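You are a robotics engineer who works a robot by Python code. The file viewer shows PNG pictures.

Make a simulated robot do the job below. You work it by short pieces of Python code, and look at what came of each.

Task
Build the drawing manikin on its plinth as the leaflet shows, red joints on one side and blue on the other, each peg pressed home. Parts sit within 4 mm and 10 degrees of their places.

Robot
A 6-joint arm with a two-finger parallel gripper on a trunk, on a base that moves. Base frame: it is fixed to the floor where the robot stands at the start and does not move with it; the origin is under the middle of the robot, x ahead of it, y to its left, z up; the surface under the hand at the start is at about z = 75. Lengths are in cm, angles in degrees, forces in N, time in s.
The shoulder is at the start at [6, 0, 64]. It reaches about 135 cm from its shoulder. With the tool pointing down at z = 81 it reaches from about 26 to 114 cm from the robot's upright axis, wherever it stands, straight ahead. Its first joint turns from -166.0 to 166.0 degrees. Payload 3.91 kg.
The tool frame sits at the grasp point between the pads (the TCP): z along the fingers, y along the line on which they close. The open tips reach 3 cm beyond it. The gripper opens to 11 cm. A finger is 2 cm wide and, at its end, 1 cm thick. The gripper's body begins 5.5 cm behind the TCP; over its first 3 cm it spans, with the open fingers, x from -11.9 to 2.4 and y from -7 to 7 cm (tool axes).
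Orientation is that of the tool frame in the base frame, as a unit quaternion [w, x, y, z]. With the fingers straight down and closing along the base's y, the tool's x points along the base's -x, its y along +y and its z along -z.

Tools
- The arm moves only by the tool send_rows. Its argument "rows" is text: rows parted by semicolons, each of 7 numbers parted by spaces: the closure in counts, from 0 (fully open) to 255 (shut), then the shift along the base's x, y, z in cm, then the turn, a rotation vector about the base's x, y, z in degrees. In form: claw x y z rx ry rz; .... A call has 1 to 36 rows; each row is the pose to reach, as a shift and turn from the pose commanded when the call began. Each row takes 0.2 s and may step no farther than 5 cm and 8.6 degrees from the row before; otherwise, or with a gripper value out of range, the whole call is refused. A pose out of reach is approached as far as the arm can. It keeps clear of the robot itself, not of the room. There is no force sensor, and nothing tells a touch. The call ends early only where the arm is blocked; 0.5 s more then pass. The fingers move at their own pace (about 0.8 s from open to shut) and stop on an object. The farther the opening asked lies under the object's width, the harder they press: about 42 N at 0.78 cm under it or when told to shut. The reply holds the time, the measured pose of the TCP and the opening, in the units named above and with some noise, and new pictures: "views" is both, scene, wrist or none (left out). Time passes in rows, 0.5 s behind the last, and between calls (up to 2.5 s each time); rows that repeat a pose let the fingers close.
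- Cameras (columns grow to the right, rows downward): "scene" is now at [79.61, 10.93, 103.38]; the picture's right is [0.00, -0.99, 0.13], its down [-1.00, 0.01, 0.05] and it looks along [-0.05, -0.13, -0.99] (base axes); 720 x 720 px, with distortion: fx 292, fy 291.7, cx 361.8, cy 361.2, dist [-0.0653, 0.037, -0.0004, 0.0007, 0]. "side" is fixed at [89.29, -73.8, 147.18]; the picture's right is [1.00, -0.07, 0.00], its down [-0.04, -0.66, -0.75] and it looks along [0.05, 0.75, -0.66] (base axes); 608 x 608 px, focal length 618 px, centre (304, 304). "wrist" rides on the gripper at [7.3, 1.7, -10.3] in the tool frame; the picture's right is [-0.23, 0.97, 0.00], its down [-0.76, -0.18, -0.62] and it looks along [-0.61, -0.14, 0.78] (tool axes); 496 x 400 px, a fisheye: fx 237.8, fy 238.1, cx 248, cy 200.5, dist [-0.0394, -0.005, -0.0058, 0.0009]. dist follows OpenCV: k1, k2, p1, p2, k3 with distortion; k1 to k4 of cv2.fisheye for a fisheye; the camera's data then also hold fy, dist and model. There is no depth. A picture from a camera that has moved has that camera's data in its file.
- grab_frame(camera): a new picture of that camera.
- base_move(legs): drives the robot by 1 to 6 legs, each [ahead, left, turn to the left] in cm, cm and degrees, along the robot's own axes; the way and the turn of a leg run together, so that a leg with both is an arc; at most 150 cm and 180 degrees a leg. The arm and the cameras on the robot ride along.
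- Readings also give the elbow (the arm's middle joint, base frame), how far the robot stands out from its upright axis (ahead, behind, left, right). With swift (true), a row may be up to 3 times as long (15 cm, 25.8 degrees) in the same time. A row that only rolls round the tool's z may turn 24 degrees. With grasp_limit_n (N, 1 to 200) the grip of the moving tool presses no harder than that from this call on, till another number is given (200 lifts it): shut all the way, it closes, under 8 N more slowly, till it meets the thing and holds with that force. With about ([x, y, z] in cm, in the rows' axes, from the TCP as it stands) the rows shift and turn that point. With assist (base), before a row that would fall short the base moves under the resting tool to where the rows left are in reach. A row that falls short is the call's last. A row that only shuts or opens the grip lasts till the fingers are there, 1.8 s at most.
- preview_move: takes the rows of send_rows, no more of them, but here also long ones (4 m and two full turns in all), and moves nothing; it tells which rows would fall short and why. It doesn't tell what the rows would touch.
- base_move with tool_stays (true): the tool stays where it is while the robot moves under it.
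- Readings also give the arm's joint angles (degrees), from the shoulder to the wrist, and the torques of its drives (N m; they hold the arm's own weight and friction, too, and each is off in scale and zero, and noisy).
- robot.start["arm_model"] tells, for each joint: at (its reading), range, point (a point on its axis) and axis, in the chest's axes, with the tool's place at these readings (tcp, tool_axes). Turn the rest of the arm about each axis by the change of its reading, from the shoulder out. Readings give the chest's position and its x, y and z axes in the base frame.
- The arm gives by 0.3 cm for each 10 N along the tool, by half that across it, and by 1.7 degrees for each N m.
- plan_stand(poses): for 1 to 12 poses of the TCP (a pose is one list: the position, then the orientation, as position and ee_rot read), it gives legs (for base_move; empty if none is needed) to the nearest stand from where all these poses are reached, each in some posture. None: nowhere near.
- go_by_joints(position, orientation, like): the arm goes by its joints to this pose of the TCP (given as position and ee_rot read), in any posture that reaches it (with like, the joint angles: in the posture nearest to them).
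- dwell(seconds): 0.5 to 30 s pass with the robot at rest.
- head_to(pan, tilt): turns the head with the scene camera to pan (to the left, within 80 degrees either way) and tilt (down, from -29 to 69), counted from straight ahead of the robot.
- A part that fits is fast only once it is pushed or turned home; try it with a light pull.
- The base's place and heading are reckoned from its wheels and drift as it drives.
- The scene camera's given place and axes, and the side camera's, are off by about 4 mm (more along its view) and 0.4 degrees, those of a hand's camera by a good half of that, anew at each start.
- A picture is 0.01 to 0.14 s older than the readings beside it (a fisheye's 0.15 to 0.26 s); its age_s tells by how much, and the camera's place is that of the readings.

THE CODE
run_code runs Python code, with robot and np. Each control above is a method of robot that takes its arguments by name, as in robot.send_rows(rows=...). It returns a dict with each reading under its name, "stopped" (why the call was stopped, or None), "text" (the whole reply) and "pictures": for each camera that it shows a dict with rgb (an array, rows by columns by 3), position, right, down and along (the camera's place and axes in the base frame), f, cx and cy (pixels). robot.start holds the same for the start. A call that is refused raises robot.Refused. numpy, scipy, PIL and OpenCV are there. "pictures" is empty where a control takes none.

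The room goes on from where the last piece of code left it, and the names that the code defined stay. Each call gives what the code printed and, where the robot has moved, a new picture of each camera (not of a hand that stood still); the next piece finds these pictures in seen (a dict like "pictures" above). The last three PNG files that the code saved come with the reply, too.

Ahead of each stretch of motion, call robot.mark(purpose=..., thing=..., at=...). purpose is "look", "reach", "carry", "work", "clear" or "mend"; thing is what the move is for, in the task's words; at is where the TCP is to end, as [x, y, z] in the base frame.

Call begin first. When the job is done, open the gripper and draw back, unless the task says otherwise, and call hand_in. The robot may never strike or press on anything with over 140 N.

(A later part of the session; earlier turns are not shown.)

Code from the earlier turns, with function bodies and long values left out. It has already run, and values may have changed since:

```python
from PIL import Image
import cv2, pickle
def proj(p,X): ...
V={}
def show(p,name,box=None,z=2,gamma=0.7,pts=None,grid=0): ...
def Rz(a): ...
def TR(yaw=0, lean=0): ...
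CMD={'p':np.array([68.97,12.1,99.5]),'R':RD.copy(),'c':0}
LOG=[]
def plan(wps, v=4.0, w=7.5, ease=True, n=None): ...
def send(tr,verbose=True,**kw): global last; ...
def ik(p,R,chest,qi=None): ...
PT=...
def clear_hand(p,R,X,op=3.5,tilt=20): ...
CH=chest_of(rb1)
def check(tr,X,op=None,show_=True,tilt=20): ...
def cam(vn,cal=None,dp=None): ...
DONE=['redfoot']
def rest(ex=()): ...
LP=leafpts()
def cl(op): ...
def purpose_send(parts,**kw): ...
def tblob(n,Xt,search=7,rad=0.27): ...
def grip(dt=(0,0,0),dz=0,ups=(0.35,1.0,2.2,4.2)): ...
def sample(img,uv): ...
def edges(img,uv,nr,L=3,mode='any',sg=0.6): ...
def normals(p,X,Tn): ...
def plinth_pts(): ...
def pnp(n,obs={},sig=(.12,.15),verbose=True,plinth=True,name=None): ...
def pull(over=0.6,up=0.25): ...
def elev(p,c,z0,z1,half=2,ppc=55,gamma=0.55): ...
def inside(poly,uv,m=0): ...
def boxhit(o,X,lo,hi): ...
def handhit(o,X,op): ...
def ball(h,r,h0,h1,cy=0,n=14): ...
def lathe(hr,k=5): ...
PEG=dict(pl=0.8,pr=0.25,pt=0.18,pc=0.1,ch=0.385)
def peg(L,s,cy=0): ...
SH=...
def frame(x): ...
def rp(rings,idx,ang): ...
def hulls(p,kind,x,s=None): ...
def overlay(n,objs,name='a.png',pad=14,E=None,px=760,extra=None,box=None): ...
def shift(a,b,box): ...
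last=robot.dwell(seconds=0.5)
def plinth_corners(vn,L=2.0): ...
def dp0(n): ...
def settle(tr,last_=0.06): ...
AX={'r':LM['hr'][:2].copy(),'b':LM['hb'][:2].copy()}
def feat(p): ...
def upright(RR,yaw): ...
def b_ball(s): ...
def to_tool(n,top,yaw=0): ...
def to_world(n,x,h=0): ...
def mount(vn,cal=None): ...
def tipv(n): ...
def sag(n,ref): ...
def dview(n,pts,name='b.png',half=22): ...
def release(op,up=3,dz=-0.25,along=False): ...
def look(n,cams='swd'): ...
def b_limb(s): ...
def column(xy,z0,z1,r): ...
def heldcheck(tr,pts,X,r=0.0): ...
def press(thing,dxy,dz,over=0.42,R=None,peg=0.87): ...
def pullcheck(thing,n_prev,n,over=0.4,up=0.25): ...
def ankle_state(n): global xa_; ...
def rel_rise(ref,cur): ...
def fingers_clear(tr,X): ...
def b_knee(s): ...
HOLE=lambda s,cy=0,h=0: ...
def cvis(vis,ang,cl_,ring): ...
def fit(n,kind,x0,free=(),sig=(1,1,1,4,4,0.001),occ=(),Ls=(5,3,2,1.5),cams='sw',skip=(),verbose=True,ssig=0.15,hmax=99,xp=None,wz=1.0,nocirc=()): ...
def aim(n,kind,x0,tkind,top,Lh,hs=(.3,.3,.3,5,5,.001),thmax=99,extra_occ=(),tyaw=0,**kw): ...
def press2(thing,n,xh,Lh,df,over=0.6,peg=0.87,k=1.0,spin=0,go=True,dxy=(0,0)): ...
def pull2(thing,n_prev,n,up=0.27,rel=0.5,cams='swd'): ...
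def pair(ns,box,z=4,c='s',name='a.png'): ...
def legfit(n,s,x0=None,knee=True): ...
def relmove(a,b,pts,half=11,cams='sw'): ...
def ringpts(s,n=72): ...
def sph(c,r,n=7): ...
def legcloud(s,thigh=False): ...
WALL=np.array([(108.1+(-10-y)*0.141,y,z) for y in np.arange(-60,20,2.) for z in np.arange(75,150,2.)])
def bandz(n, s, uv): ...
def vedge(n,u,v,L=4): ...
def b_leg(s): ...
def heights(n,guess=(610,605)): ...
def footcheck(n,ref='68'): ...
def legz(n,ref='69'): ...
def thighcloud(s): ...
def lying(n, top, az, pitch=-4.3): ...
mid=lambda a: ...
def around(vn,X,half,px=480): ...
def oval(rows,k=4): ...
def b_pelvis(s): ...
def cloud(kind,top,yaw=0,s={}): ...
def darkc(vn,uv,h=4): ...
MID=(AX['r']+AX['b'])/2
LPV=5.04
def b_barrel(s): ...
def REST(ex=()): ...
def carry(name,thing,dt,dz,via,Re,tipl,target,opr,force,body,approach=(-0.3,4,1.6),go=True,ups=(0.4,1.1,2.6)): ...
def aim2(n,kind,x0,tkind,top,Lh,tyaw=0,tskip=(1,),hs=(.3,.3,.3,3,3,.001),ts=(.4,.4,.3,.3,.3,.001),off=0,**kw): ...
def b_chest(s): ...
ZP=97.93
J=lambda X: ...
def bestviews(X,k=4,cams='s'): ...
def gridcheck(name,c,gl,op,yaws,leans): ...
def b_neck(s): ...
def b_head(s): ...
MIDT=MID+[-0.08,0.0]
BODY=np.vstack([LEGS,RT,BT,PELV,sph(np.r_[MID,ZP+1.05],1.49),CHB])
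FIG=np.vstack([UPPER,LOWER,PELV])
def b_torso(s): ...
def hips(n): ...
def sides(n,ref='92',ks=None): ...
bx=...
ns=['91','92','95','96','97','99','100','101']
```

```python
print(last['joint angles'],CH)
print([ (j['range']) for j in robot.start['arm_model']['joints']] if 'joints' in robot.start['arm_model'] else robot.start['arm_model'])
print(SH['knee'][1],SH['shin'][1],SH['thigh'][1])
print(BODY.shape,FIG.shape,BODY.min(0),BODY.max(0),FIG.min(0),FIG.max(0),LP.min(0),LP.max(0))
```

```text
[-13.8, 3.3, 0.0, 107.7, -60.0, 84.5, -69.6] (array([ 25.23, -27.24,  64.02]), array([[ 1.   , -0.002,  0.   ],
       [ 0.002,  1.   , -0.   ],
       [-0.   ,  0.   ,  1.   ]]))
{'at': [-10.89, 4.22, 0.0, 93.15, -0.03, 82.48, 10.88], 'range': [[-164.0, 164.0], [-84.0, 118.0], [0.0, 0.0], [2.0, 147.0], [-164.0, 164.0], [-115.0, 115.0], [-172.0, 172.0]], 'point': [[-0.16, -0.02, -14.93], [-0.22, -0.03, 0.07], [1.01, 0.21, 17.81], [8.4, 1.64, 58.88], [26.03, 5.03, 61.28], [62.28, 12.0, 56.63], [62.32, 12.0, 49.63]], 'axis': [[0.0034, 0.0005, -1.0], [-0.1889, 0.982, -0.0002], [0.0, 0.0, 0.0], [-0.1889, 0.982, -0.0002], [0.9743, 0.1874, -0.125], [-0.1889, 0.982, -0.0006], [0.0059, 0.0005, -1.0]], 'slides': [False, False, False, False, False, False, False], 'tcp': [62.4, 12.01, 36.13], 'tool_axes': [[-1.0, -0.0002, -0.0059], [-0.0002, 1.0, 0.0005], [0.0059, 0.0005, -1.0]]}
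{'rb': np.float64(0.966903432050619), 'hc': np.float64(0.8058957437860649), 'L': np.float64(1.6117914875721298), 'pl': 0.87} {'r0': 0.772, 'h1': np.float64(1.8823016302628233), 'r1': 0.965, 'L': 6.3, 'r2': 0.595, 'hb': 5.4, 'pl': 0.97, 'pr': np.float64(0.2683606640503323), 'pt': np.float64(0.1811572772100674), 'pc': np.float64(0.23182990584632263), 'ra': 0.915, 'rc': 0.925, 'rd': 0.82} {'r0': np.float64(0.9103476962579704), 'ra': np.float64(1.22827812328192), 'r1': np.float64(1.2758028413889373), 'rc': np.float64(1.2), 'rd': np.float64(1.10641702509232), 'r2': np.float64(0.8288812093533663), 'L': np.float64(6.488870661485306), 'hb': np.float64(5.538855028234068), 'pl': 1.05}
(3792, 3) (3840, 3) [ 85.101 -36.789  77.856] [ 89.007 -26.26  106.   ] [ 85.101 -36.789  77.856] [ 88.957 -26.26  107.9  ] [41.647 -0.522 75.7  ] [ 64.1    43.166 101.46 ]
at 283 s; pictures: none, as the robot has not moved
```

```python
KN=np.r_[AX['r'][:2],86.32]
g=np.mgrid[-5.5:5.6:0.5,-5.5:5.6:0.5].reshape(2,-1).T
PLINTH=np.c_[g,np.full(len(g),76.94)]@Rz(8.6).T+np.r_[MID[:2]+[-0.8,-0.1],0]
g=np.mgrid[55:108:1.,-55:-5:1.].reshape(2,-1).T; TABLE=np.c_[g,np.full(len(g),74.98)]
others=FIG[~((np.linalg.norm(FIG[:,:2]-AX['r'][:2],axis=1)<1.5)&(FIG[:,2]<94))]
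q0=np.array(last['joint angles'])
for yaw in (170,188.6,205,225,250,278.6):
    for lean in(-50,-62):
        R=TR(yaw,lean); p=KN-R@np.array([0,0,1.8])
        sols=[]
        for qi in (q0,[0,0,0,130,0,-20,170],[0,0,0,130,0,-20,-170],[0,0,0,130,160,20,0],[0,0,0,130,-160,20,0],[13,3,0,107,60,84,70]):
            q,e=ik(p,R,CH,np.array(qi,float)); q=(q+180)%360-180
            if e<0.01 and not any(np.abs(q-s).max()<2 for s in sols): sols.append(q)
        d=clear_hand(p,R,others,2.6); d2=clear_hand(p,R,np.vstack([PLINTH,TABLE]),2.6)
        print(yaw,lean,[list(s.round(0)) for s in sols],'fig',min(d,key=d.get),round(min(d.values()),1),'table',min(d2,key=d2.get),round(min(d2.values()),1))
```

```text
170 -50 [[np.float64(4.0), np.float64(-8.0), np.float64(0.0), np.float64(128.0), np.float64(-24.0), np.float64(12.0), np.float64(-153.0)], [np.float64(4.0), np.float64(-8.0), np.float64(0.0), np.float64(128.0), np.float64(156.0), np.float64(-12.0), np.float64(27.0)]] fig fing 0.0 table scam 5.4
170 -62 [[np.float64(4.0), np.float64(-9.0), np.float64(0.0), np.float64(133.0), np.float64(-134.0), np.float64(8.0), np.float64(-42.0)], [np.float64(4.0), np.float64(-9.0), np.float64(0.0), np.float64(133.0), np.float64(46.0), np.float64(-8.0), np.float64(138.0)]] fig fing 0.0 table scam 3.2
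188.6 -50 [[np.float64(11.0), np.float64(-8.0), np.float64(0.0), np.float64(127.0), np.float64(-129.0), np.float64(-19.0), np.float64(-62.0)], [np.float64(11.0), np.float64(-8.0), np.float64(0.0), np.float64(127.0), np.float64(51.0), np.float64(19.0), np.float64(118.0)]] fig fing 0.2 table scam 6.1
188.6 -62 [[np.float64(12.0), np.float64(-8.0), np.float64(0.0), np.float64(132.0), np.float64(-77.0), np.float64(-18.0), np.float64(-113.0)], [np.float64(12.0), np.float64(-8.0), np.float64(0.0), np.float64(132.0), np.float64(103.0), np.float64(18.0), np.float64(67.0)]] fig fing 0.2 table scam 3.8
205 -50 [[np.float64(16.0), np.float64(-5.0), np.float64(0.0), np.float64(125.0), np.float64(-119.0), np.float64(-35.0), np.float64(-85.0)], [np.float64(16.0), np.float64(-5.0), np.float64(0.0), np.float64(125.0), np.float64(61.0), np.float64(35.0), np.float64(95.0)]] fig fing 0.1 table scam 5.7
205 -62 [[np.float64(18.0), np.float64(-5.0), np.float64(0.0), np.float64(130.0), np.float64(-93.0), np.float64(-37.0), np.float64(-110.0)], [np.float64(18.0), np.float64(-5.0), np.float64(0.0), np.float64(130.0), np.float64(87.0), np.float64(37.0), np.float64(70.0)]] fig fing 0.1 table scam 3.4
225 -50 [[np.float64(20.0), np.float64(-1.0), np.float64(0.0), np.float64(120.0), np.float64(-120.0), np.float64(-53.0), np.float64(-100.0)], [np.float64(20.0), np.float64(-1.0), np.float64(0.0), np.float64(120.0), np.float64(60.0), np.float64(53.0), np.float64(80.0)]] fig fing 0.0 table scam 5.6
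225 -62 [[np.float64(23.0), np.float64(-0.0), np.float64(0.0), np.float64(124.0), np.float64(-104.0), np.float64(-57.0), np.float64(-114.0)], [np.float64(23.0), np.float64(-0.0), np.float64(0.0), np.float64(124.0), np.float64(76.0), np.float64(57.0), np.float64(66.0)]] fig fing 0.1 table scam 3.4
250 -50 [[np.float64(21.0), np.float64(6.0), np.float64(0.0), np.float64(113.0), np.float64(-127.0), np.float64(-73.0), np.float64(-113.0)], [np.float64(21.0), np.float64(6.0), np.float64(0.0), np.float64(113.0), np.float64(53.0), np.float64(73.0), np.float64(67.0)]] fig fing 0.8 table scam 6.2
250 -62 [[np.float64(24.0), np.float64(8.0), np.float64(0.0), np.float64(115.0), np.float64(-116.0), np.float64(-78.0), np.float64(-121.0)], [np.float64(24.0), np.float64(8.0), np.float64(0.0), np.float64(115.0), np.float64(64.0), np.float64(78.0), np.float64(59.0)]] fig fing 0.9 table scam 4.0
278.6 -50 [[np.float64(20.0), np.float64(13.0), np.float64(0.0), np.float64(103.0), np.float64(42.0), np.float64(92.0), np.float64(52.0)], [np.float64(20.0), np.float64(13.0), np.float64(0.0), np.float64(103.0), np.float64(-138.0), np.float64(-92.0), np.float64(-128.0)]] fig fing 1.6 table scam 7.0
278.6 -62 [[np.float64(21.0), np.float64(16.0), np.float64(0.0), np.float64(104.0), np.float64(51.0), np.float64(99.0), np.float64(50.0)], [np.float64(21.0), np.float64(16.0), np.float64(0.0), np.float64(104.0), np.float64(-129.0), np.float64(-99.0), np.float64(-130.0)]] fig fing 1.7 table scam 5.0
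at 283 s; pictures: none, as the robot has not moved
```

```python
R=CMD['R']; p0=CMD['p'].copy()
robot.mark(purpose='mend',thing='red knee',at=[float(x) for x in (p0+[0,0,1.2]).round(1)])
r=send([(p0+[0,0,z],R,255) for z in(0.3,0.8,1.14,1.2)]); look('102'); a,b,d=hips('102')
for a_,b_ in[('99','102'),('101','102')]:
    o=[]
    for k,v in bx.items():
        try: o.append((k,*shift(V['d'+a_],V['d'+b_],v)))
        except Exception: o.append((k,'fail'))
    print(a_,b_,o)
Image.fromarray(np.hstack([show(V['d'+n],None,(240,415,292,530),8,0.55,grid=10) for n in ['99','102']]+[show(V['s102'],None,(300,350,450,580),4,0.55,grid=20)])).save('a.png')
```

```text
t 283.5 pos [86.81, -30.01, 98.21] err [ 0.007 -0.018 -0.06 ] rot err [ 0.212  0.332 -0.237] open 3.61 tq [-1.11, -26.41, -0.08, -20.99, -1.37, 0.58, 0.33] stopped None
[  1.763   0.024   0.939   1.154 -59.754  90.479] [ -4.053  -0.09    2.005   0.879 -60.21   98.891]
axis [ 0.003 -0.005 -1.   ] lat [-0.147  0.989 -0.005] thigh axis [-0.002  0.002 -1.   ] blue tip-hole [-0.009 -0.107  0.523] hole [ 86.727 -29.806  93.818]
99 102 [('kneeball', array([2.21, 6.19], dtype=float32), 0.395), ('shin', array([ 0., -0.], dtype=float32), 0.998), ('thigh', array([-0.83, -0.15], dtype=float32), 0.808), ('hip', array([-0.56, -3.38], dtype=float32), 0.731), ('ankle', array([-0.02,  0.02], dtype=float32), 0.997)]
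101 102 [('kneeball', array([0.23, 1.51], dtype=float32), 0.431), ('shin', array([-0.07, -0.04], dtype=float32), 0.991), ('thigh', array([-0.95, -0.22], dtype=float32), 0.801), ('hip', array([-1.6 , -6.41], dtype=float32), 0.874), ('ankle', array([-0.02,  0.02], dtype=float32), 0.991)]
at 284 s; pictures: scene, wrist, side, a.png
```

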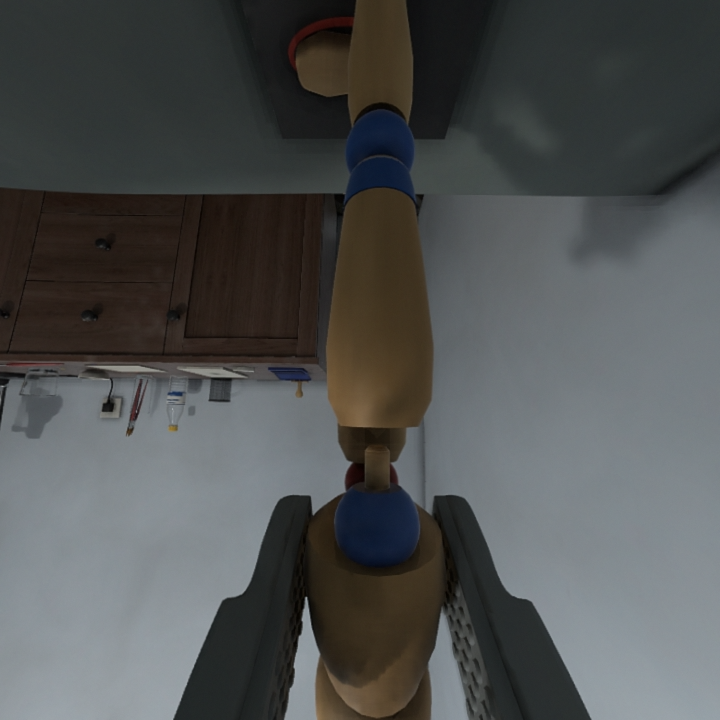

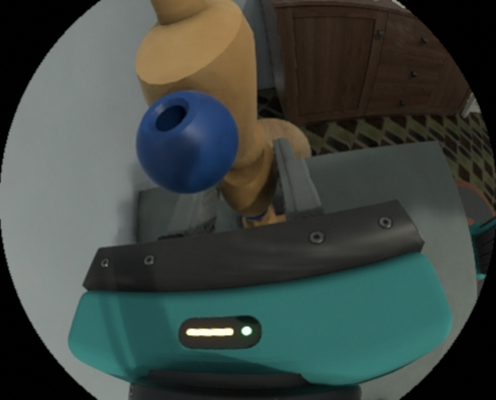

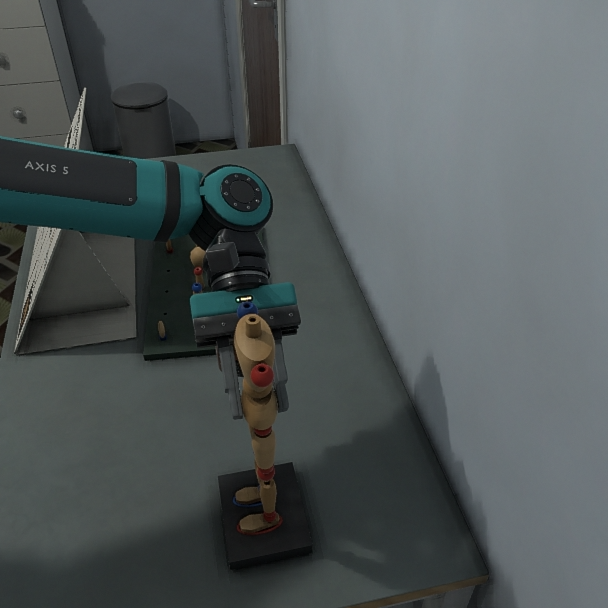

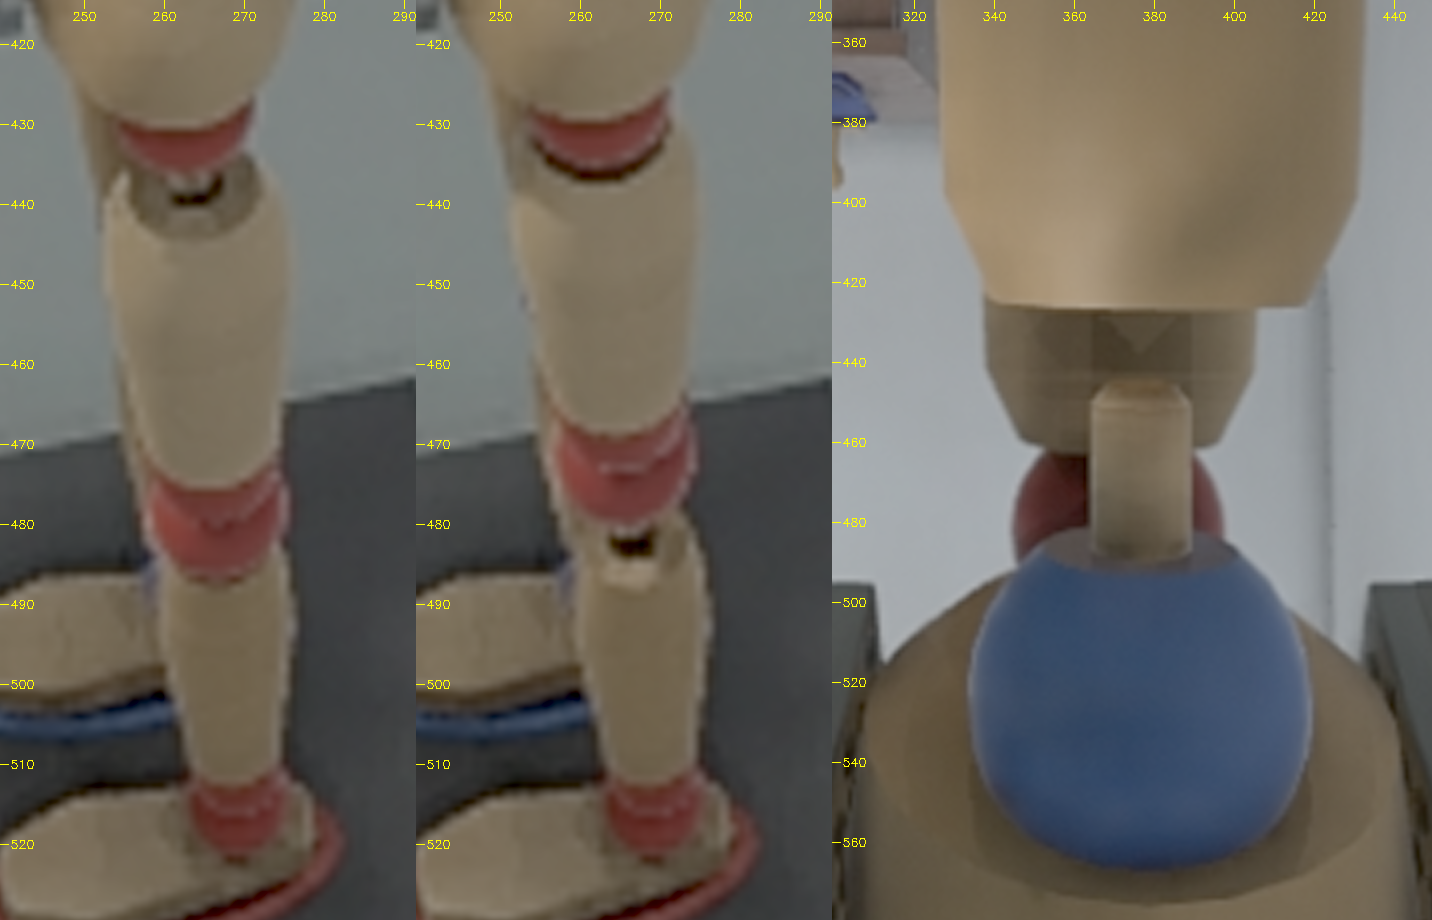

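```python
def shift0(a,b,box,d0):
    x0,y0,x1,y1=box; f=lambda p:(p['rgb'][...,0].astype(np.float32)-p['rgb'][...,1])/(p['rgb'].astype(np.float32).sum(2)+20)
    A=f(a)[y0:y1,x0:x1]; B=f(b); M=np.array([[1,0,x0+d0[0]],[0,1,y0+d0[1]]],np.float32)
    cc,M=cv2.findTransformECC(A,B,M,cv2.MOTION_TRANSLATION,(3,100,1e-6),None,1); return M[:,2]-[x0,y0],round(cc,3)
pd=cam('d102')
def Jd(X): return np.array([proj(pd,X+e)[0]-proj(pd,X)[0] for e in np.eye(3)*0.1]).T*10
for nm,X,box,ref in(('knee',KN,(255,469,279,488),'99'),('knee',KN,(255,469,279,488),'100'),('hip',np.r_[AX['r'][:2],94.2],(252,430,275,445),'100')):
    s,cc=shift0(V['d'+ref],V['d102'],box,(-1,-7)); J=Jd(X); dzz=1.39 if ref=='99' else 1.42
    print(nm,ref,s,cc,'xy',np.linalg.solve(J[:,:2],s-J[:,2]*dzz),J.round(1).tolist())
```

```text
Traceback (most recent call last):
  File "code173", line 8, in <module>
    s,cc=shift0(V['d'+ref],V['d102'],box,(-1,-7)); J=Jd(X); dzz=1.39 if ref=='99' else 1.42
         ~~~~~~^^^^^^^^^^^^^^^^^^^^^^^^^^^^^^^^^^
  File "code173", line 4, in shift0
    cc,M=cv2.findTransformECC(A,B,M,cv2.MOTION_TRANSLATION,(3,100,1e-6),None,1); return M[:,2]-[x0,y0],round(cc,3)
         ~~~~~~~~~~~~~~~~~~~~^^^^^^^^^^^^^^^^^^^^^^^^^^^^^^^^^^^^^^^^^^^^^^^^^^
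cv2.error: OpenCV(4.12.0) /io/opencv/modules/video/src/ecc.cpp:393: error: (-210:Unsupported format or combination of formats) Images must have 8uC1 or 32fC1 type in function 'findTransformECC'
at 284 s; pictures: none, as the robot has not moved
```

```python
def shift0(a,b,box,d0):
    x0,y0,x1,y1=box; f=lambda p:((p['rgb'][...,0].astype(float)-p['rgb'][...,1])/(p['rgb'].astype(float).sum(2)+20)).astype(np.float32)
    A=np.ascontiguousarray(f(a)[y0:y1,x0:x1]); B=f(b); M=np.array([[1,0,x0+d0[0]],[0,1,y0+d0[1]]],np.float32)
    cc,M=cv2.findTransformECC(A,B,M,cv2.MOTION_TRANSLATION,(3,100,1e-6),None,1); return M[:,2]-[x0,y0],round(cc,3)
for nm,X,box,ref in(('knee',KN,(255,469,279,488),'99'),('knee',KN,(255,469,279,488),'100'),('hip',np.r_[AX['r'][:2],94.2],(252,430,275,445),'100')):
    s,cc=shift0(V['d'+ref],V['d102'],box,(-1,-7)); J=Jd(X); dzz=1.39 if ref=='99' else 1.42
    print(nm,ref,s,cc,'xy',np.linalg.solve(J[:,:2],s-J[:,2]*dzz),J.round(1).tolist())
```

```text
knee 99 [-1.171 -6.565] 0.985 xy [-0.075 -0.053] [[8.9, -0.2, -0.4], [-0.5, -7.7, -5.0]]
knee 100 [-1.05  -6.425] 0.982 xy [-0.061 -0.092] [[8.9, -0.2, -0.4], [-0.5, -7.7, -5.0]]
hip 100 [-0.603 -7.145] 0.986 xy [-0.002 -0.156] [[9.6, -0.2, -0.4], [-0.5, -7.8, -5.9]]
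at 284 s; pictures: none, as the robot has not moved
```

```python
tq0=np.array(last['joint torques']); R=CMD['R']
p0=CMD['p']+[0.04,0.05,-0.07]; free=0.52; dz=free+0.87; over=0.7
tr=[(p0-[0,0,z],R,255) for z in(free*0.45,free*0.9,free+0.2,free+0.5,free+0.8,dz+over*0.55,dz+over)]
robot.mark(purpose='mend',thing='red knee',at=[float(x) for x in (p0-[0,0,dz]).round(1)])
r=send(tr); look('103'); print('dtq',np.array(r['joint torques'])-tq0); a,b,d=hips('103')
def redleg(n,ref='99',hipref='100'):
    print(n,'knee',*shift0(V['d'+ref],V['d'+n],(255,469,279,488),(0,0)),'hip',*shift0(V['d'+hipref],V['d'+n],(252,430,275,445),(0,0)),'ankle',*shift0(V['d'+ref],V['d'+n],(260,508,278,523),(0,0)))
for n in ['91','92','95','96','100','101','103']: redleg(n)
Image.fromarray(np.hstack([show(V['d'+n],None,(240,415,292,530),8,0.55,grid=10) for n in ['100','103']]+[show(V['s103'],None,(300,350,450,580),4,0.55,grid=20)])).save('a.png')
```

```text
t 285.1 pos [86.77, -29.88, 96.94] err [-0.073  0.062  0.83 ] rot err [-0.293 -0.169 -0.063] open 3.61 tq [-2.07, -13.6, -0.07, -9.56, 2.46, -1.1, 0.33] stopped None
dtq [-0.96 12.81  0.01 11.43  3.83 -1.68  0.  ]
[  1.796   0.023   0.936   1.218 -59.416  90.455] [ -2.795  -0.021   1.402   0.813 -61.048  98.861]
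axis [ 0.012 -0.019 -1.   ] lat [-0.151  0.988 -0.021] thigh axis [ 0.002  0.008 -1.   ] blue tip-hole [ 0.041 -0.047 -0.85 ] hole [ 86.653 -29.836  93.793]
91 knee [-0.172 -0.022] 0.993 hip [ 0.346 -0.295] 0.974 ankle [-0.051 -0.048] 0.988
92 knee [-0.139  0.004] 0.993 hip [ 0.383 -0.288] 0.973 ankle [-0.044 -0.014] 0.988
95 knee [-0.157  0.466] 0.988 hip [ 0.161 -0.778] 0.942 ankle [-0.031  0.048] 0.984
96 knee [-0.022  0.013] 0.997 hip [ 0.28  -1.391] 0.953 ankle [-0.045  0.087] 0.996
100 knee [-0.148 -0.136] 0.994 hip [0. 0.] 1.0 ankle [-0.082 -0.063] 0.995
101 knee [ 0.249 -0.709] 0.991 hip [ 0.889 -0.661] 0.973 ankle [-0.017 -0.016] 0.997
103 knee [-0.219 -0.313] 0.99 hip [-0.179 -0.385] 0.984 ankle [-0.066 -0.073] 0.996
at 285 s; pictures: scene, wrist, side, a.png
```

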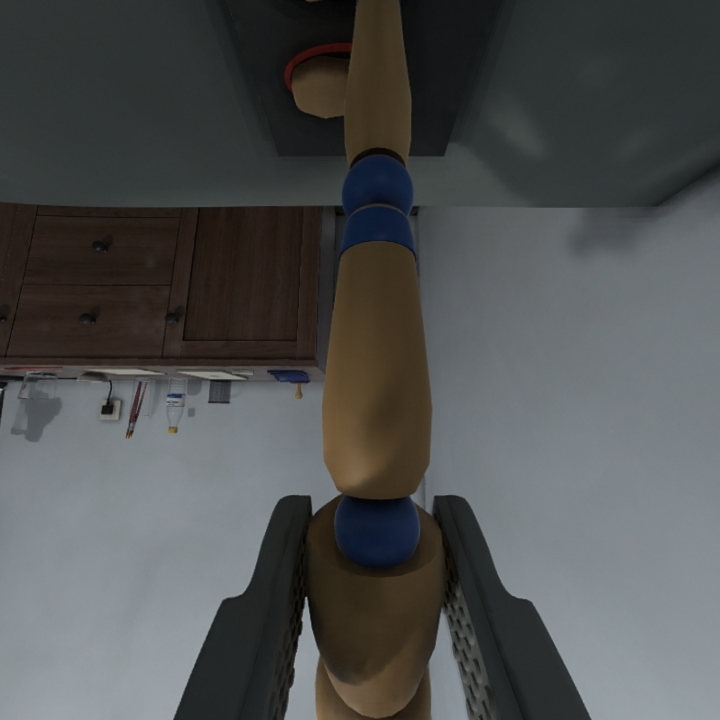

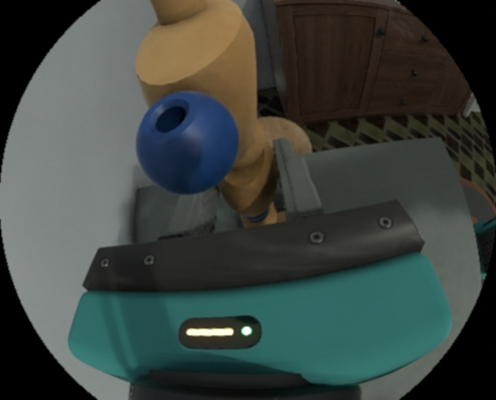

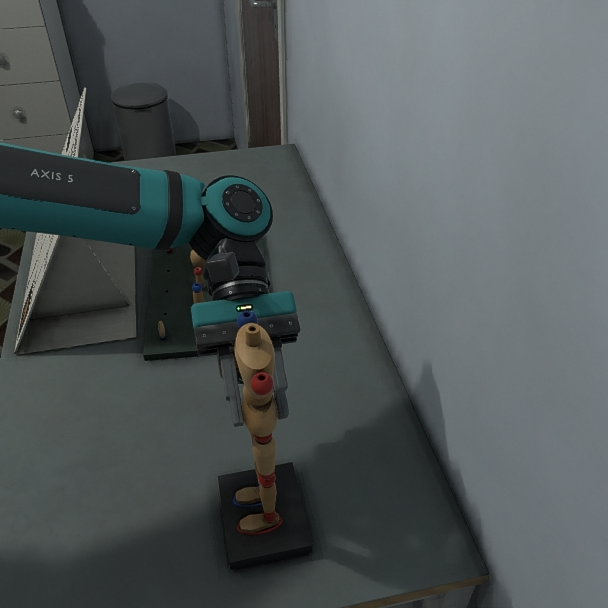

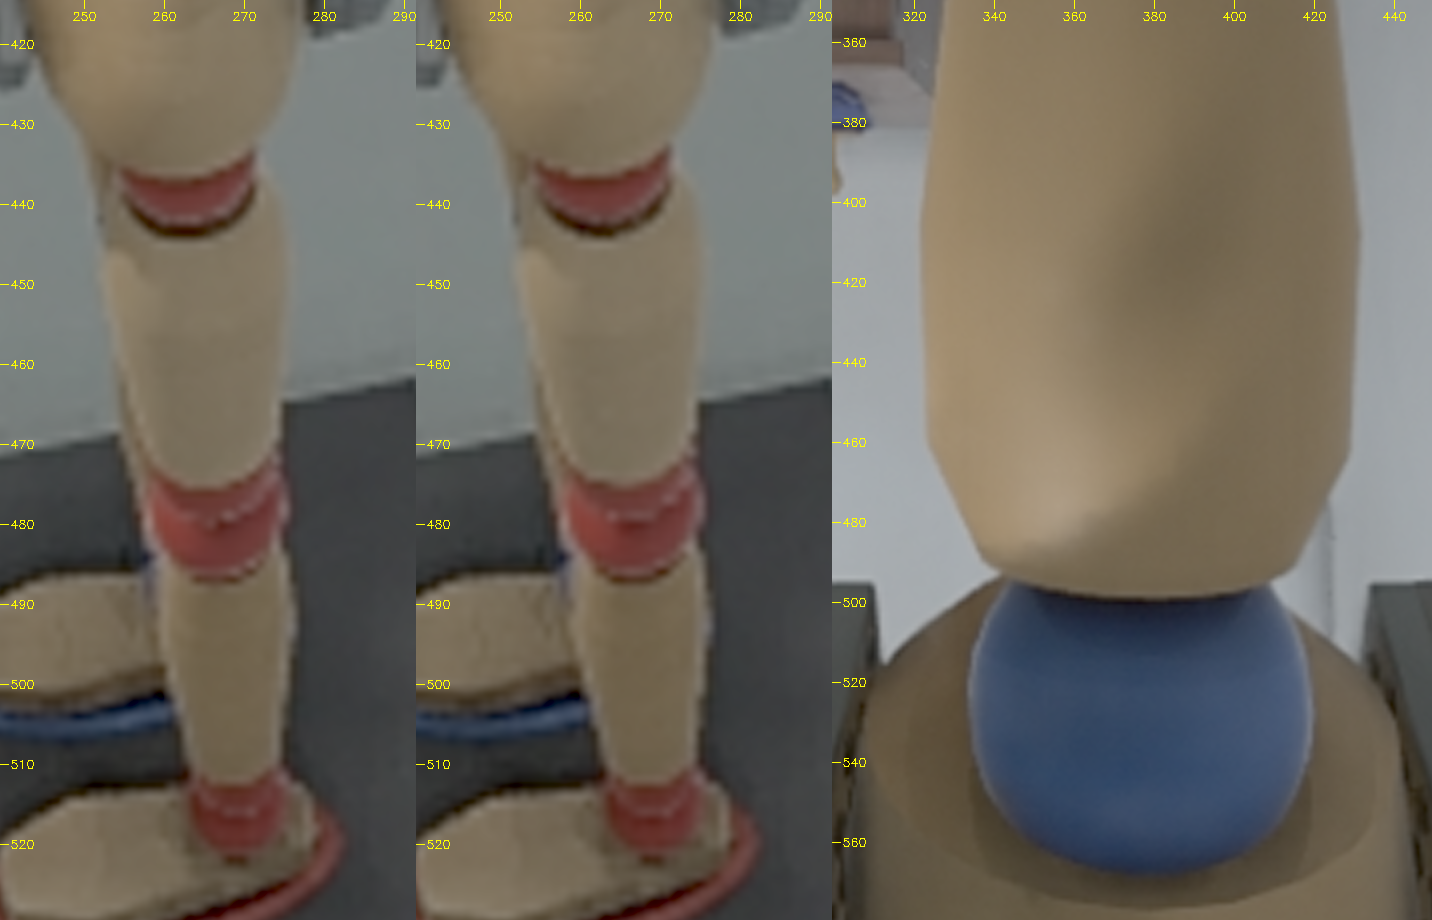

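```python
R=CMD['R']; p=CMD['p']+[0,0,0.62]; c=cl(5.2); u=-R[:,2]
tr=[(p-[0,0,0.1],R,255),(p,R,c),(p,R,c),(p,R,c),(p+u*0.8+[0,0,0.0],R,c),(p+u*2.4,R,c),(p+u*4.2,R,c)]
check(tr[3:],FIG)
r=purpose_send([(('clear','pelvis'),tr)]); look('104'); redleg('104'); redleg('104','92','92')
Image.fromarray(np.hstack([show(V['d'+n],None,(235,365,292,530),6,0.55,grid=10) for n in ['92','104']]+[show(V['s104'],None,(300,150,450,480),3,0.55,grid=20)])).save('a.png')
a,_,E=fit('104','torso',to_tool('104',np.r_[MIDT[:2],ZP],8.6),sig=(.3,.3,.3,2,2,1),cams='sw')
b,_,E=fit('104','thigh',to_tool('104',np.r_[AX['b'][:2],93.75],0),sig=(.4,.4,.3,.3,.3,.001),Ls=(7,4,2,1.5),cams='s',skip=(1,))
tw,Rw=to_world('104',a,LPV); hw,Rh=to_world('104',b); print('axis',Rw[:,2],'thigh',Rh[:,2],'blue tip-hole',tw+Rw[:,1]*1.9-hw)
```

```text
rows 4 {'fore': 11.0, 'wrist': 9.2, 'body': 2.3, 'neck': 3.4, 'wcam': 2.1, 'scam': 5.2, 'brk': 6.4, 'fing': 0.7} q end [-17.   4.   0. 106. -59.  88. -69.] j6 max 88.0 j7 -69.0 -69.0
t 287.0 pos [86.33, -26.42, 98.99] err [ 0.011 -0.087  0.177] rot err [ 0.164  0.451 -0.022] open 5.19 tq [-1.0, -25.82, -0.08, -20.35, -1.01, 0.49, 0.31] stopped None
104 knee [-0.084 -0.105] 0.991 hip [ 0.417 -0.259] 0.971 ankle [-0.083  0.061] 0.996
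104 knee [ 0.067 -0.106] 0.991 hip [0.041 0.042] 0.997 ankle [-0.033  0.082] 0.989
torso 104 [  1.826   0.079   5.145   1.25  -59.347  90.668] sd [0.01 0.   0.01 0.03 0.09] {} sp0:47/0.16 sp2:46/0.37 sp4:5/1.05 sp5:30/0.25 sp6:82/0.34 wp0:33/0.51 wp2:20/0.78 wp5:10/0.11 wp6:48/0.34 wp8:31/0.13 wp9:4/0.34 wc0:12/0.21 wc1:26/0.70
thigh 104 [ -2.792   0.027   5.577   1.216 -60.018  99.179] sd [0.01 0.   0.02 0.1  0.28] {} sp0:149/0.22 sc2:13/0.15
axis [ 0.002 -0.014 -1.   ] thigh [-0.001 -0.002 -1.   ] blue tip-hole [ 0.04  -0.088 -0.845]
at 287 s; pictures: scene, wrist, side, a.png
```

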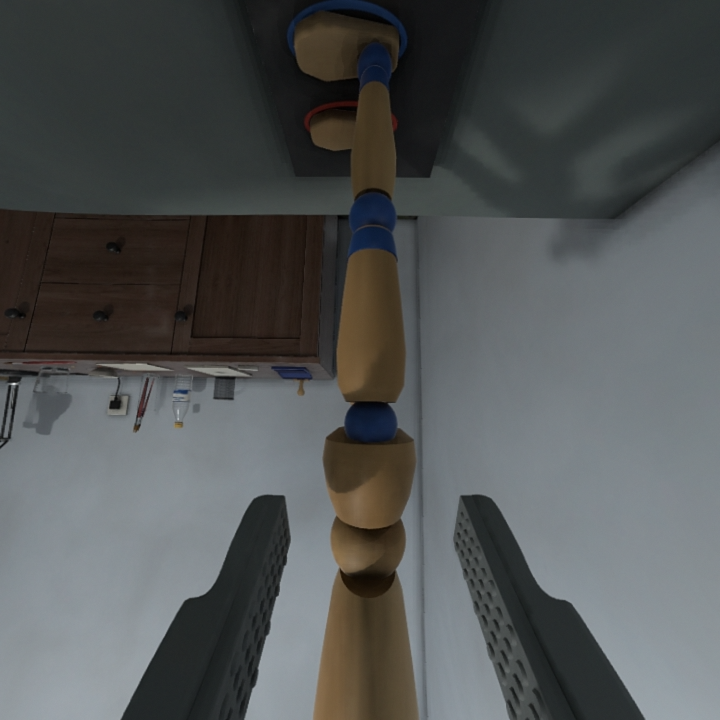

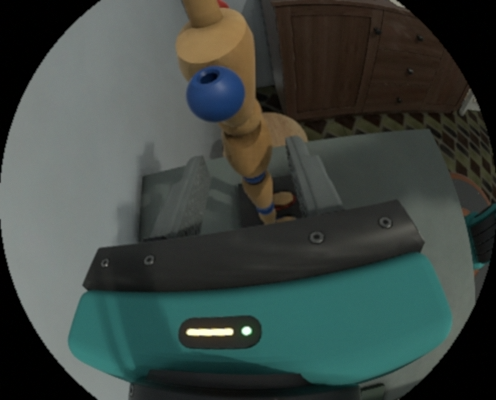

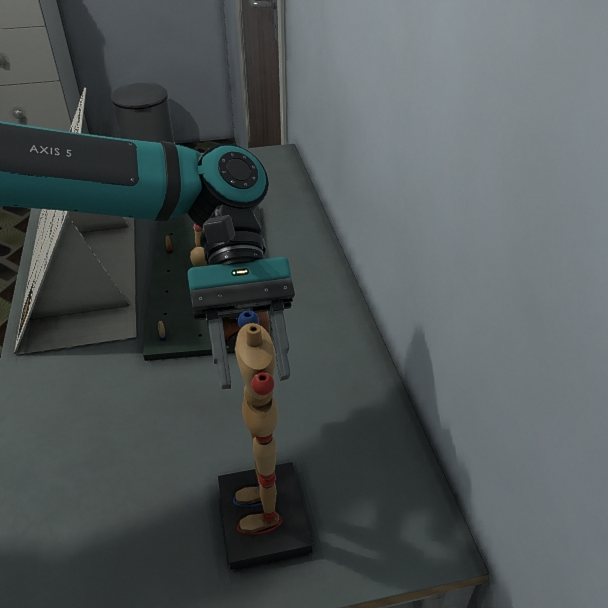

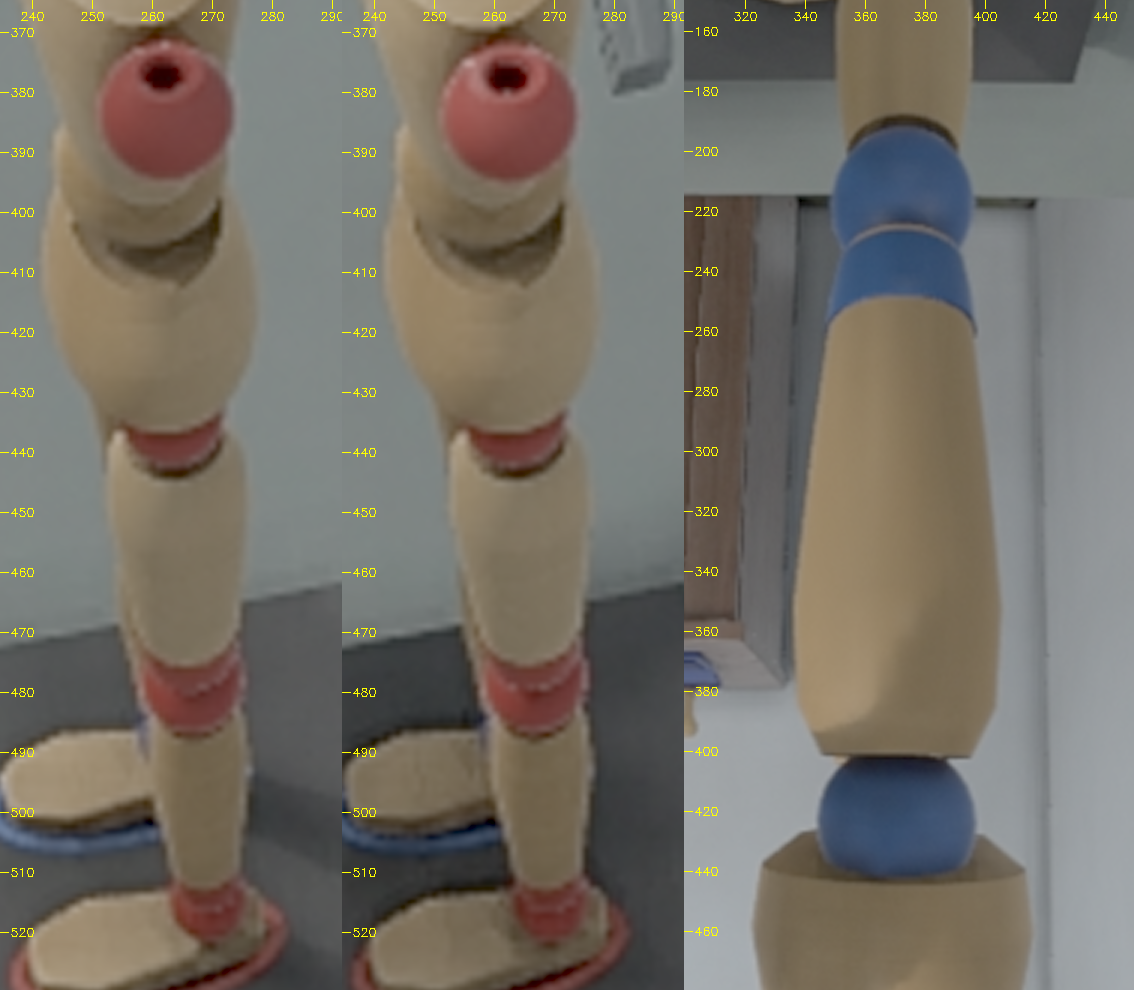

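```python
print('shoulder',shift0(V['d92'],V['d104'],(249,368,276,396),(0,0)),shift0(V['d91'],V['d104'],(249,368,276,396),(0,0)))
print(PT); print(DONE); print(SH['head'][1]); print(SH['neck'][1]); print(SH['chest'][1],PEG)
c=np.array([75.86,18.9,79.0])
gridcheck('head',c,(0,0,1.7),4.6,(92.9,70,45,2.9,-45,-87.1),(0,-10,-20,-30))
for yaw in(98.6,75,50,8.6,-40,-81.4):
    o=[]
    for lean in(0,-10,-20,-30):
        R=TR(yaw,lean); p=np.r_[MIDT[:2],110.35+2]-R@[0,0,1.7]; q,e=ik(p,R,CH); o.append(q[[4,5,6]].round(0).tolist())
    print(yaw,o)
```

```text
shoulder (array([0.318, 0.465]), 0.98) (array([0.128, 0.413]), 0.972)
{'bluehand': (70.82000000000001, 0.7, 80.10000000000001, 0.9), 'blueknee': (np.float64(70.51006918622942), np.float64(6.64541563504299), np.float64(78.0215018125772), 1), 'redfoot': (np.float64(70.20658804454689), np.float64(12.639334541089305), np.float64(78.48850858616045), 0.9), 'neck': (np.float64(69.89076848530858), np.float64(18.605102215981166), np.float64(78.12855008539607), 0.7), 'redhand': (69.62, 24.3, 80.10000000000001, 0.9), 'bluefoot': (np.float64(69.29057108701832), np.float64(30.588764655064626), np.float64(78.48729834026415), 0.9), 'redknee': (np.float64(68.97883680845581), np.float64(36.61731078398468), np.float64(77.94980540119303), 1), 'redshin': (np.float64(76.75624095949222), np.float64(0.9838062145237342), np.float64(82.80492910699529), 1.1), 'blueupper': (np.float64(76.47314821556111), np.float64(6.988028811798319), np.float64(82.326281533451), 1), 'redfore': (np.float64(76.1663427358718), np.float64(12.938286070905004), np.float64(80.86479981260007), 0.8), 'head': (75.82000000000001, 18.7, 80.7, 1.7), 'redupper': (np.float64(75.53322305848157), np.float64(24.88892032080436), np.float64(82.23374038430815), 1), 'waist': (np.float64(75.23543952751534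), np.float64(30.89626734323015), np.float64(78.51043037406482), 1.6), 'bluefore': (np.float64(75.00199568169832), np.float64(37.05124492314337), np.float64(80.7279212303728), 0.8), 'redthigh': (np.float64(84.22233264450077), np.float64(1.355134726139617), np.float64(83.01598820730992), 1.3), 'pelvis': (np.float64(83.84422564591016), np.float64(9.426391652907197), np.float64(80.60015152761268), 1.9), 'chest': (np.float64(83.1880464961885), np.float64(21.795317061594044), np.float64(82.38536769587289), 1.9), 'blueshin': (np.float64(82.70667665140208), np.float64(31.239392249263055), np.float64(82.80416593201429), 1.1), 'bluethigh': (np.float64(82.41252951528952), np.float64(37.27009566175184), np.float64(82.97329297159854), 1.3)}
['redfoot', 'bluefoot', 'redshin', 'blueshin', 'redknee', 'blueknee', 'redthigh', 'bluethigh', 'pelvis', 'waist', 'chest', 'neck']
{'L': 4.35, 'e': 1.0, 'pl': 0.87, 'q0': np.float64(0.4801571871065704), 'q1': np.float64(0.9175050267609621), 'q2': np.float64(1.436572062980906), 'q3': np.float64(1.6044096447502822), 'q4': np.float64(1.6104926928778354), 'q5': np.float64(1.3978325762419088), 'q6': np.float64(1.0745051540866544), 'q7': np.float64(0.6810399818015503)}
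{'r0': np.float64(0.6795147465695435), 'r1': np.float64(0.6945865282883887), 'r2': np.float64(0.7695206643766126), 'L': np.float64(1.7054361552055597), 'pl': 0.87}
{'e': np.float64(0.5285034711164418), 'h1': np.float64(0.4898736810791671), 'b1': np.float64(3.1462333969433844), 'h2': np.float64(1.406639227334707), 'b2': np.float64(3.5203842598089556), 'h3': 4.0, 'b3': np.float64(2.973406275114476), 'L': 5.93, 'b4': np.float64(2.0326027352731417), 'hc': np.float64(1.2095155618416291), 'rb': np.float64(1.0342952264180505), 'hs': np.float64(0.340694090655333), 'ys': np.float64(4.290429565008345), 'pl': 0.87} {'pl': 0.88, 'pr': np.float64(0.2683606640503323), 'pt': np.float64(0.1811572772100674), 'pc': np.float64(0.23182990584632263), 'ch': 0.398}
  92   3.9 fore   2.1 scam  |   3.8 fore   1.3 scam  |   3.3 fore   0.6 scam  |   2.5 fore   1.1 scam 
  70   3.9 fore   2.3 scam  |   4.4 fore   1.6 scam  |   4.4 fore   1.1 scam  |   4.0 fore   1.4 fing 
  45   3.9 fore   2.2 fing  |   4.8 fore   1.6 fing  |   5.2 fore   1.0 fing  |   5.1 fore   0.3 fing 
   2   3.9 fore   1.4 fing  |   5.1 fore   1.4 fing  |   5.8 fore   1.4 fing  |   6.0 fore   1.4 fing 
 -45   3.9 fore   2.5 fing  |   4.6 fore   2.3 fing  |   4.9 fore   1.8 fing  |   5.1 fore   1.3 fing 
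 -87   3.9 fore   1.8 scam  |   3.5 fore   0.3 scam  |   2.7 fore   0.0 scam  |   1.8 fore   0.0 scam 
98.6 [[-0.0, 97.0, -102.0], [-10.0, 95.0, -100.0], [-20.0, 94.0, -97.0], [-30.0, 92.0, -94.0]]
75 [[-0.0, 97.0, -79.0], [-10.0, 100.0, -77.0], [-19.0, 102.0, -75.0], [-29.0, 104.0, -74.0]]
50 [[-0.0, 97.0, -54.0], [-8.0, 104.0, -53.0], [-16.0, 110.0, -52.0], [-24.0, 115.0, -53.0]]
8.6 [[-0.0, 97.0, -12.0], [-2.0, 108.0, -12.0], [-4.0, 117.0, -12.0], [-7.0, 126.0, -13.0]]
-40 [[-0.0, 97.0, 36.0], [6.0, 106.0, 35.0], [11.0, 114.0, 36.0], [17.0, 122.0, 37.0]]
-81.4 [[-0.0, 97.0, 78.0], [10.0, 100.0, 76.0], [19.0, 102.0, 74.0], [29.0, 105.0, 73.0]]
at 287 s; pictures: none, as the robot has not moved
```

```python
Rh_=TR(92.9,-10); pg=np.array([75.86,18.9,79.05])-Rh_@np.array([0,0,1.7]); c=cl(4.6)
tr=settle(plan([((85.2,-19.5,100.5),TR(98.6,-55),c),((79,5,94),TR(94,-22),c),(pg+[0,-0.4,6.5],Rh_,c),(pg+[0,0,2],Rh_,c,3),(pg,Rh_,c,1.6)]))
for X in(FIG,WALL,LP,REST(['head'])): check(tr,X)
Xh=cloud('head',np.array([75.86,18.9,80.8])); check(tr,Xh)
r=purpose_send([(('reach','head'),tr)]); look('105')
xh,sh,E=fit('105','head',to_tool('105',np.array([75.86,18.9,80.8]),2.9),sig=(.5,.5,.3,.3,.3,.001),skip=(1,),Ls=(9,5,2,1.5))
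print(to_world('105',xh)[0], 'contact in tool',frame(xh)[0]+frame(xh)[1][:,2]*1.8); overlay('105',[('head',xh)])
```

```text
rows 17 {'fore': 16.4, 'wrist': 15.4, 'body': 5.5, 'neck': 8.7, 'wcam': 8.4, 'scam': 11.1, 'brk': 11.4, 'fing': 3.1} q end [-44.  15.   0. 100.  -8.  71. -45.] j6 max 94.0 j7 -69.0 -45.0
rows 17 {'fore': 25.5, 'wrist': 18.8, 'body': 16.9, 'neck': 20.3, 'wcam': 23.8, 'scam': 20.8, 'brk': 22.4, 'fing': 20.0} q end [-44.  15.   0. 100.  -8.  71. -45.] j6 max 94.0 j7 -69.0 -45.0
rows 17 {'fore': 3.8, 'wrist': 10.5, 'body': 9.1, 'neck': 12.7, 'wcam': 11.9, 'scam': 14.1, 'brk': 14.8, 'fing': 11.6} q end [-44.  15.   0. 100.  -8.  71. -45.] j6 max 94.0 j7 -69.0 -45.0
rows 17 {'fore': 18.0, 'wrist': 14.1, 'body': 3.8, 'neck': 7.0, 'wcam': 9.7, 'scam': 1.3, 'brk': 8.3, 'fing': 4.0} q end [-44.  15.   0. 100.  -8.  71. -45.] j6 max 94.0 j7 -69.0 -45.0
rows 17 {'fore': 18.9, 'wrist': 16.1, 'body': 5.4, 'neck': 8.3, 'wcam': 9.7, 'scam': 6.5, 'brk': 10.9, 'fing': 0.7} q end [-44.  15.   0. 100.  -8.  71. -45.] j6 max 94.0 j7 -69.0 -45.0
t 290.8 pos [75.91, 19.28, 80.78] err [0.065 0.085 0.056] rot err [-0.073  0.267  0.168] open 4.65 tq [-0.65, -38.15, 0.14, -19.25, -0.1, 0.01, 0.32] stopped None
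head 105 [  0.414  -0.038   0.072   0.207 -10.139  90.197] sd [0.01 0.01 0.   0.25 0.47] {} sp0:70/0.29 wp0:84/0.23
[75.913 18.914 80.759] contact in tool [ 0.097 -0.044  1.844]
at 291 s; pictures: scene, wrist, side, a.png
```

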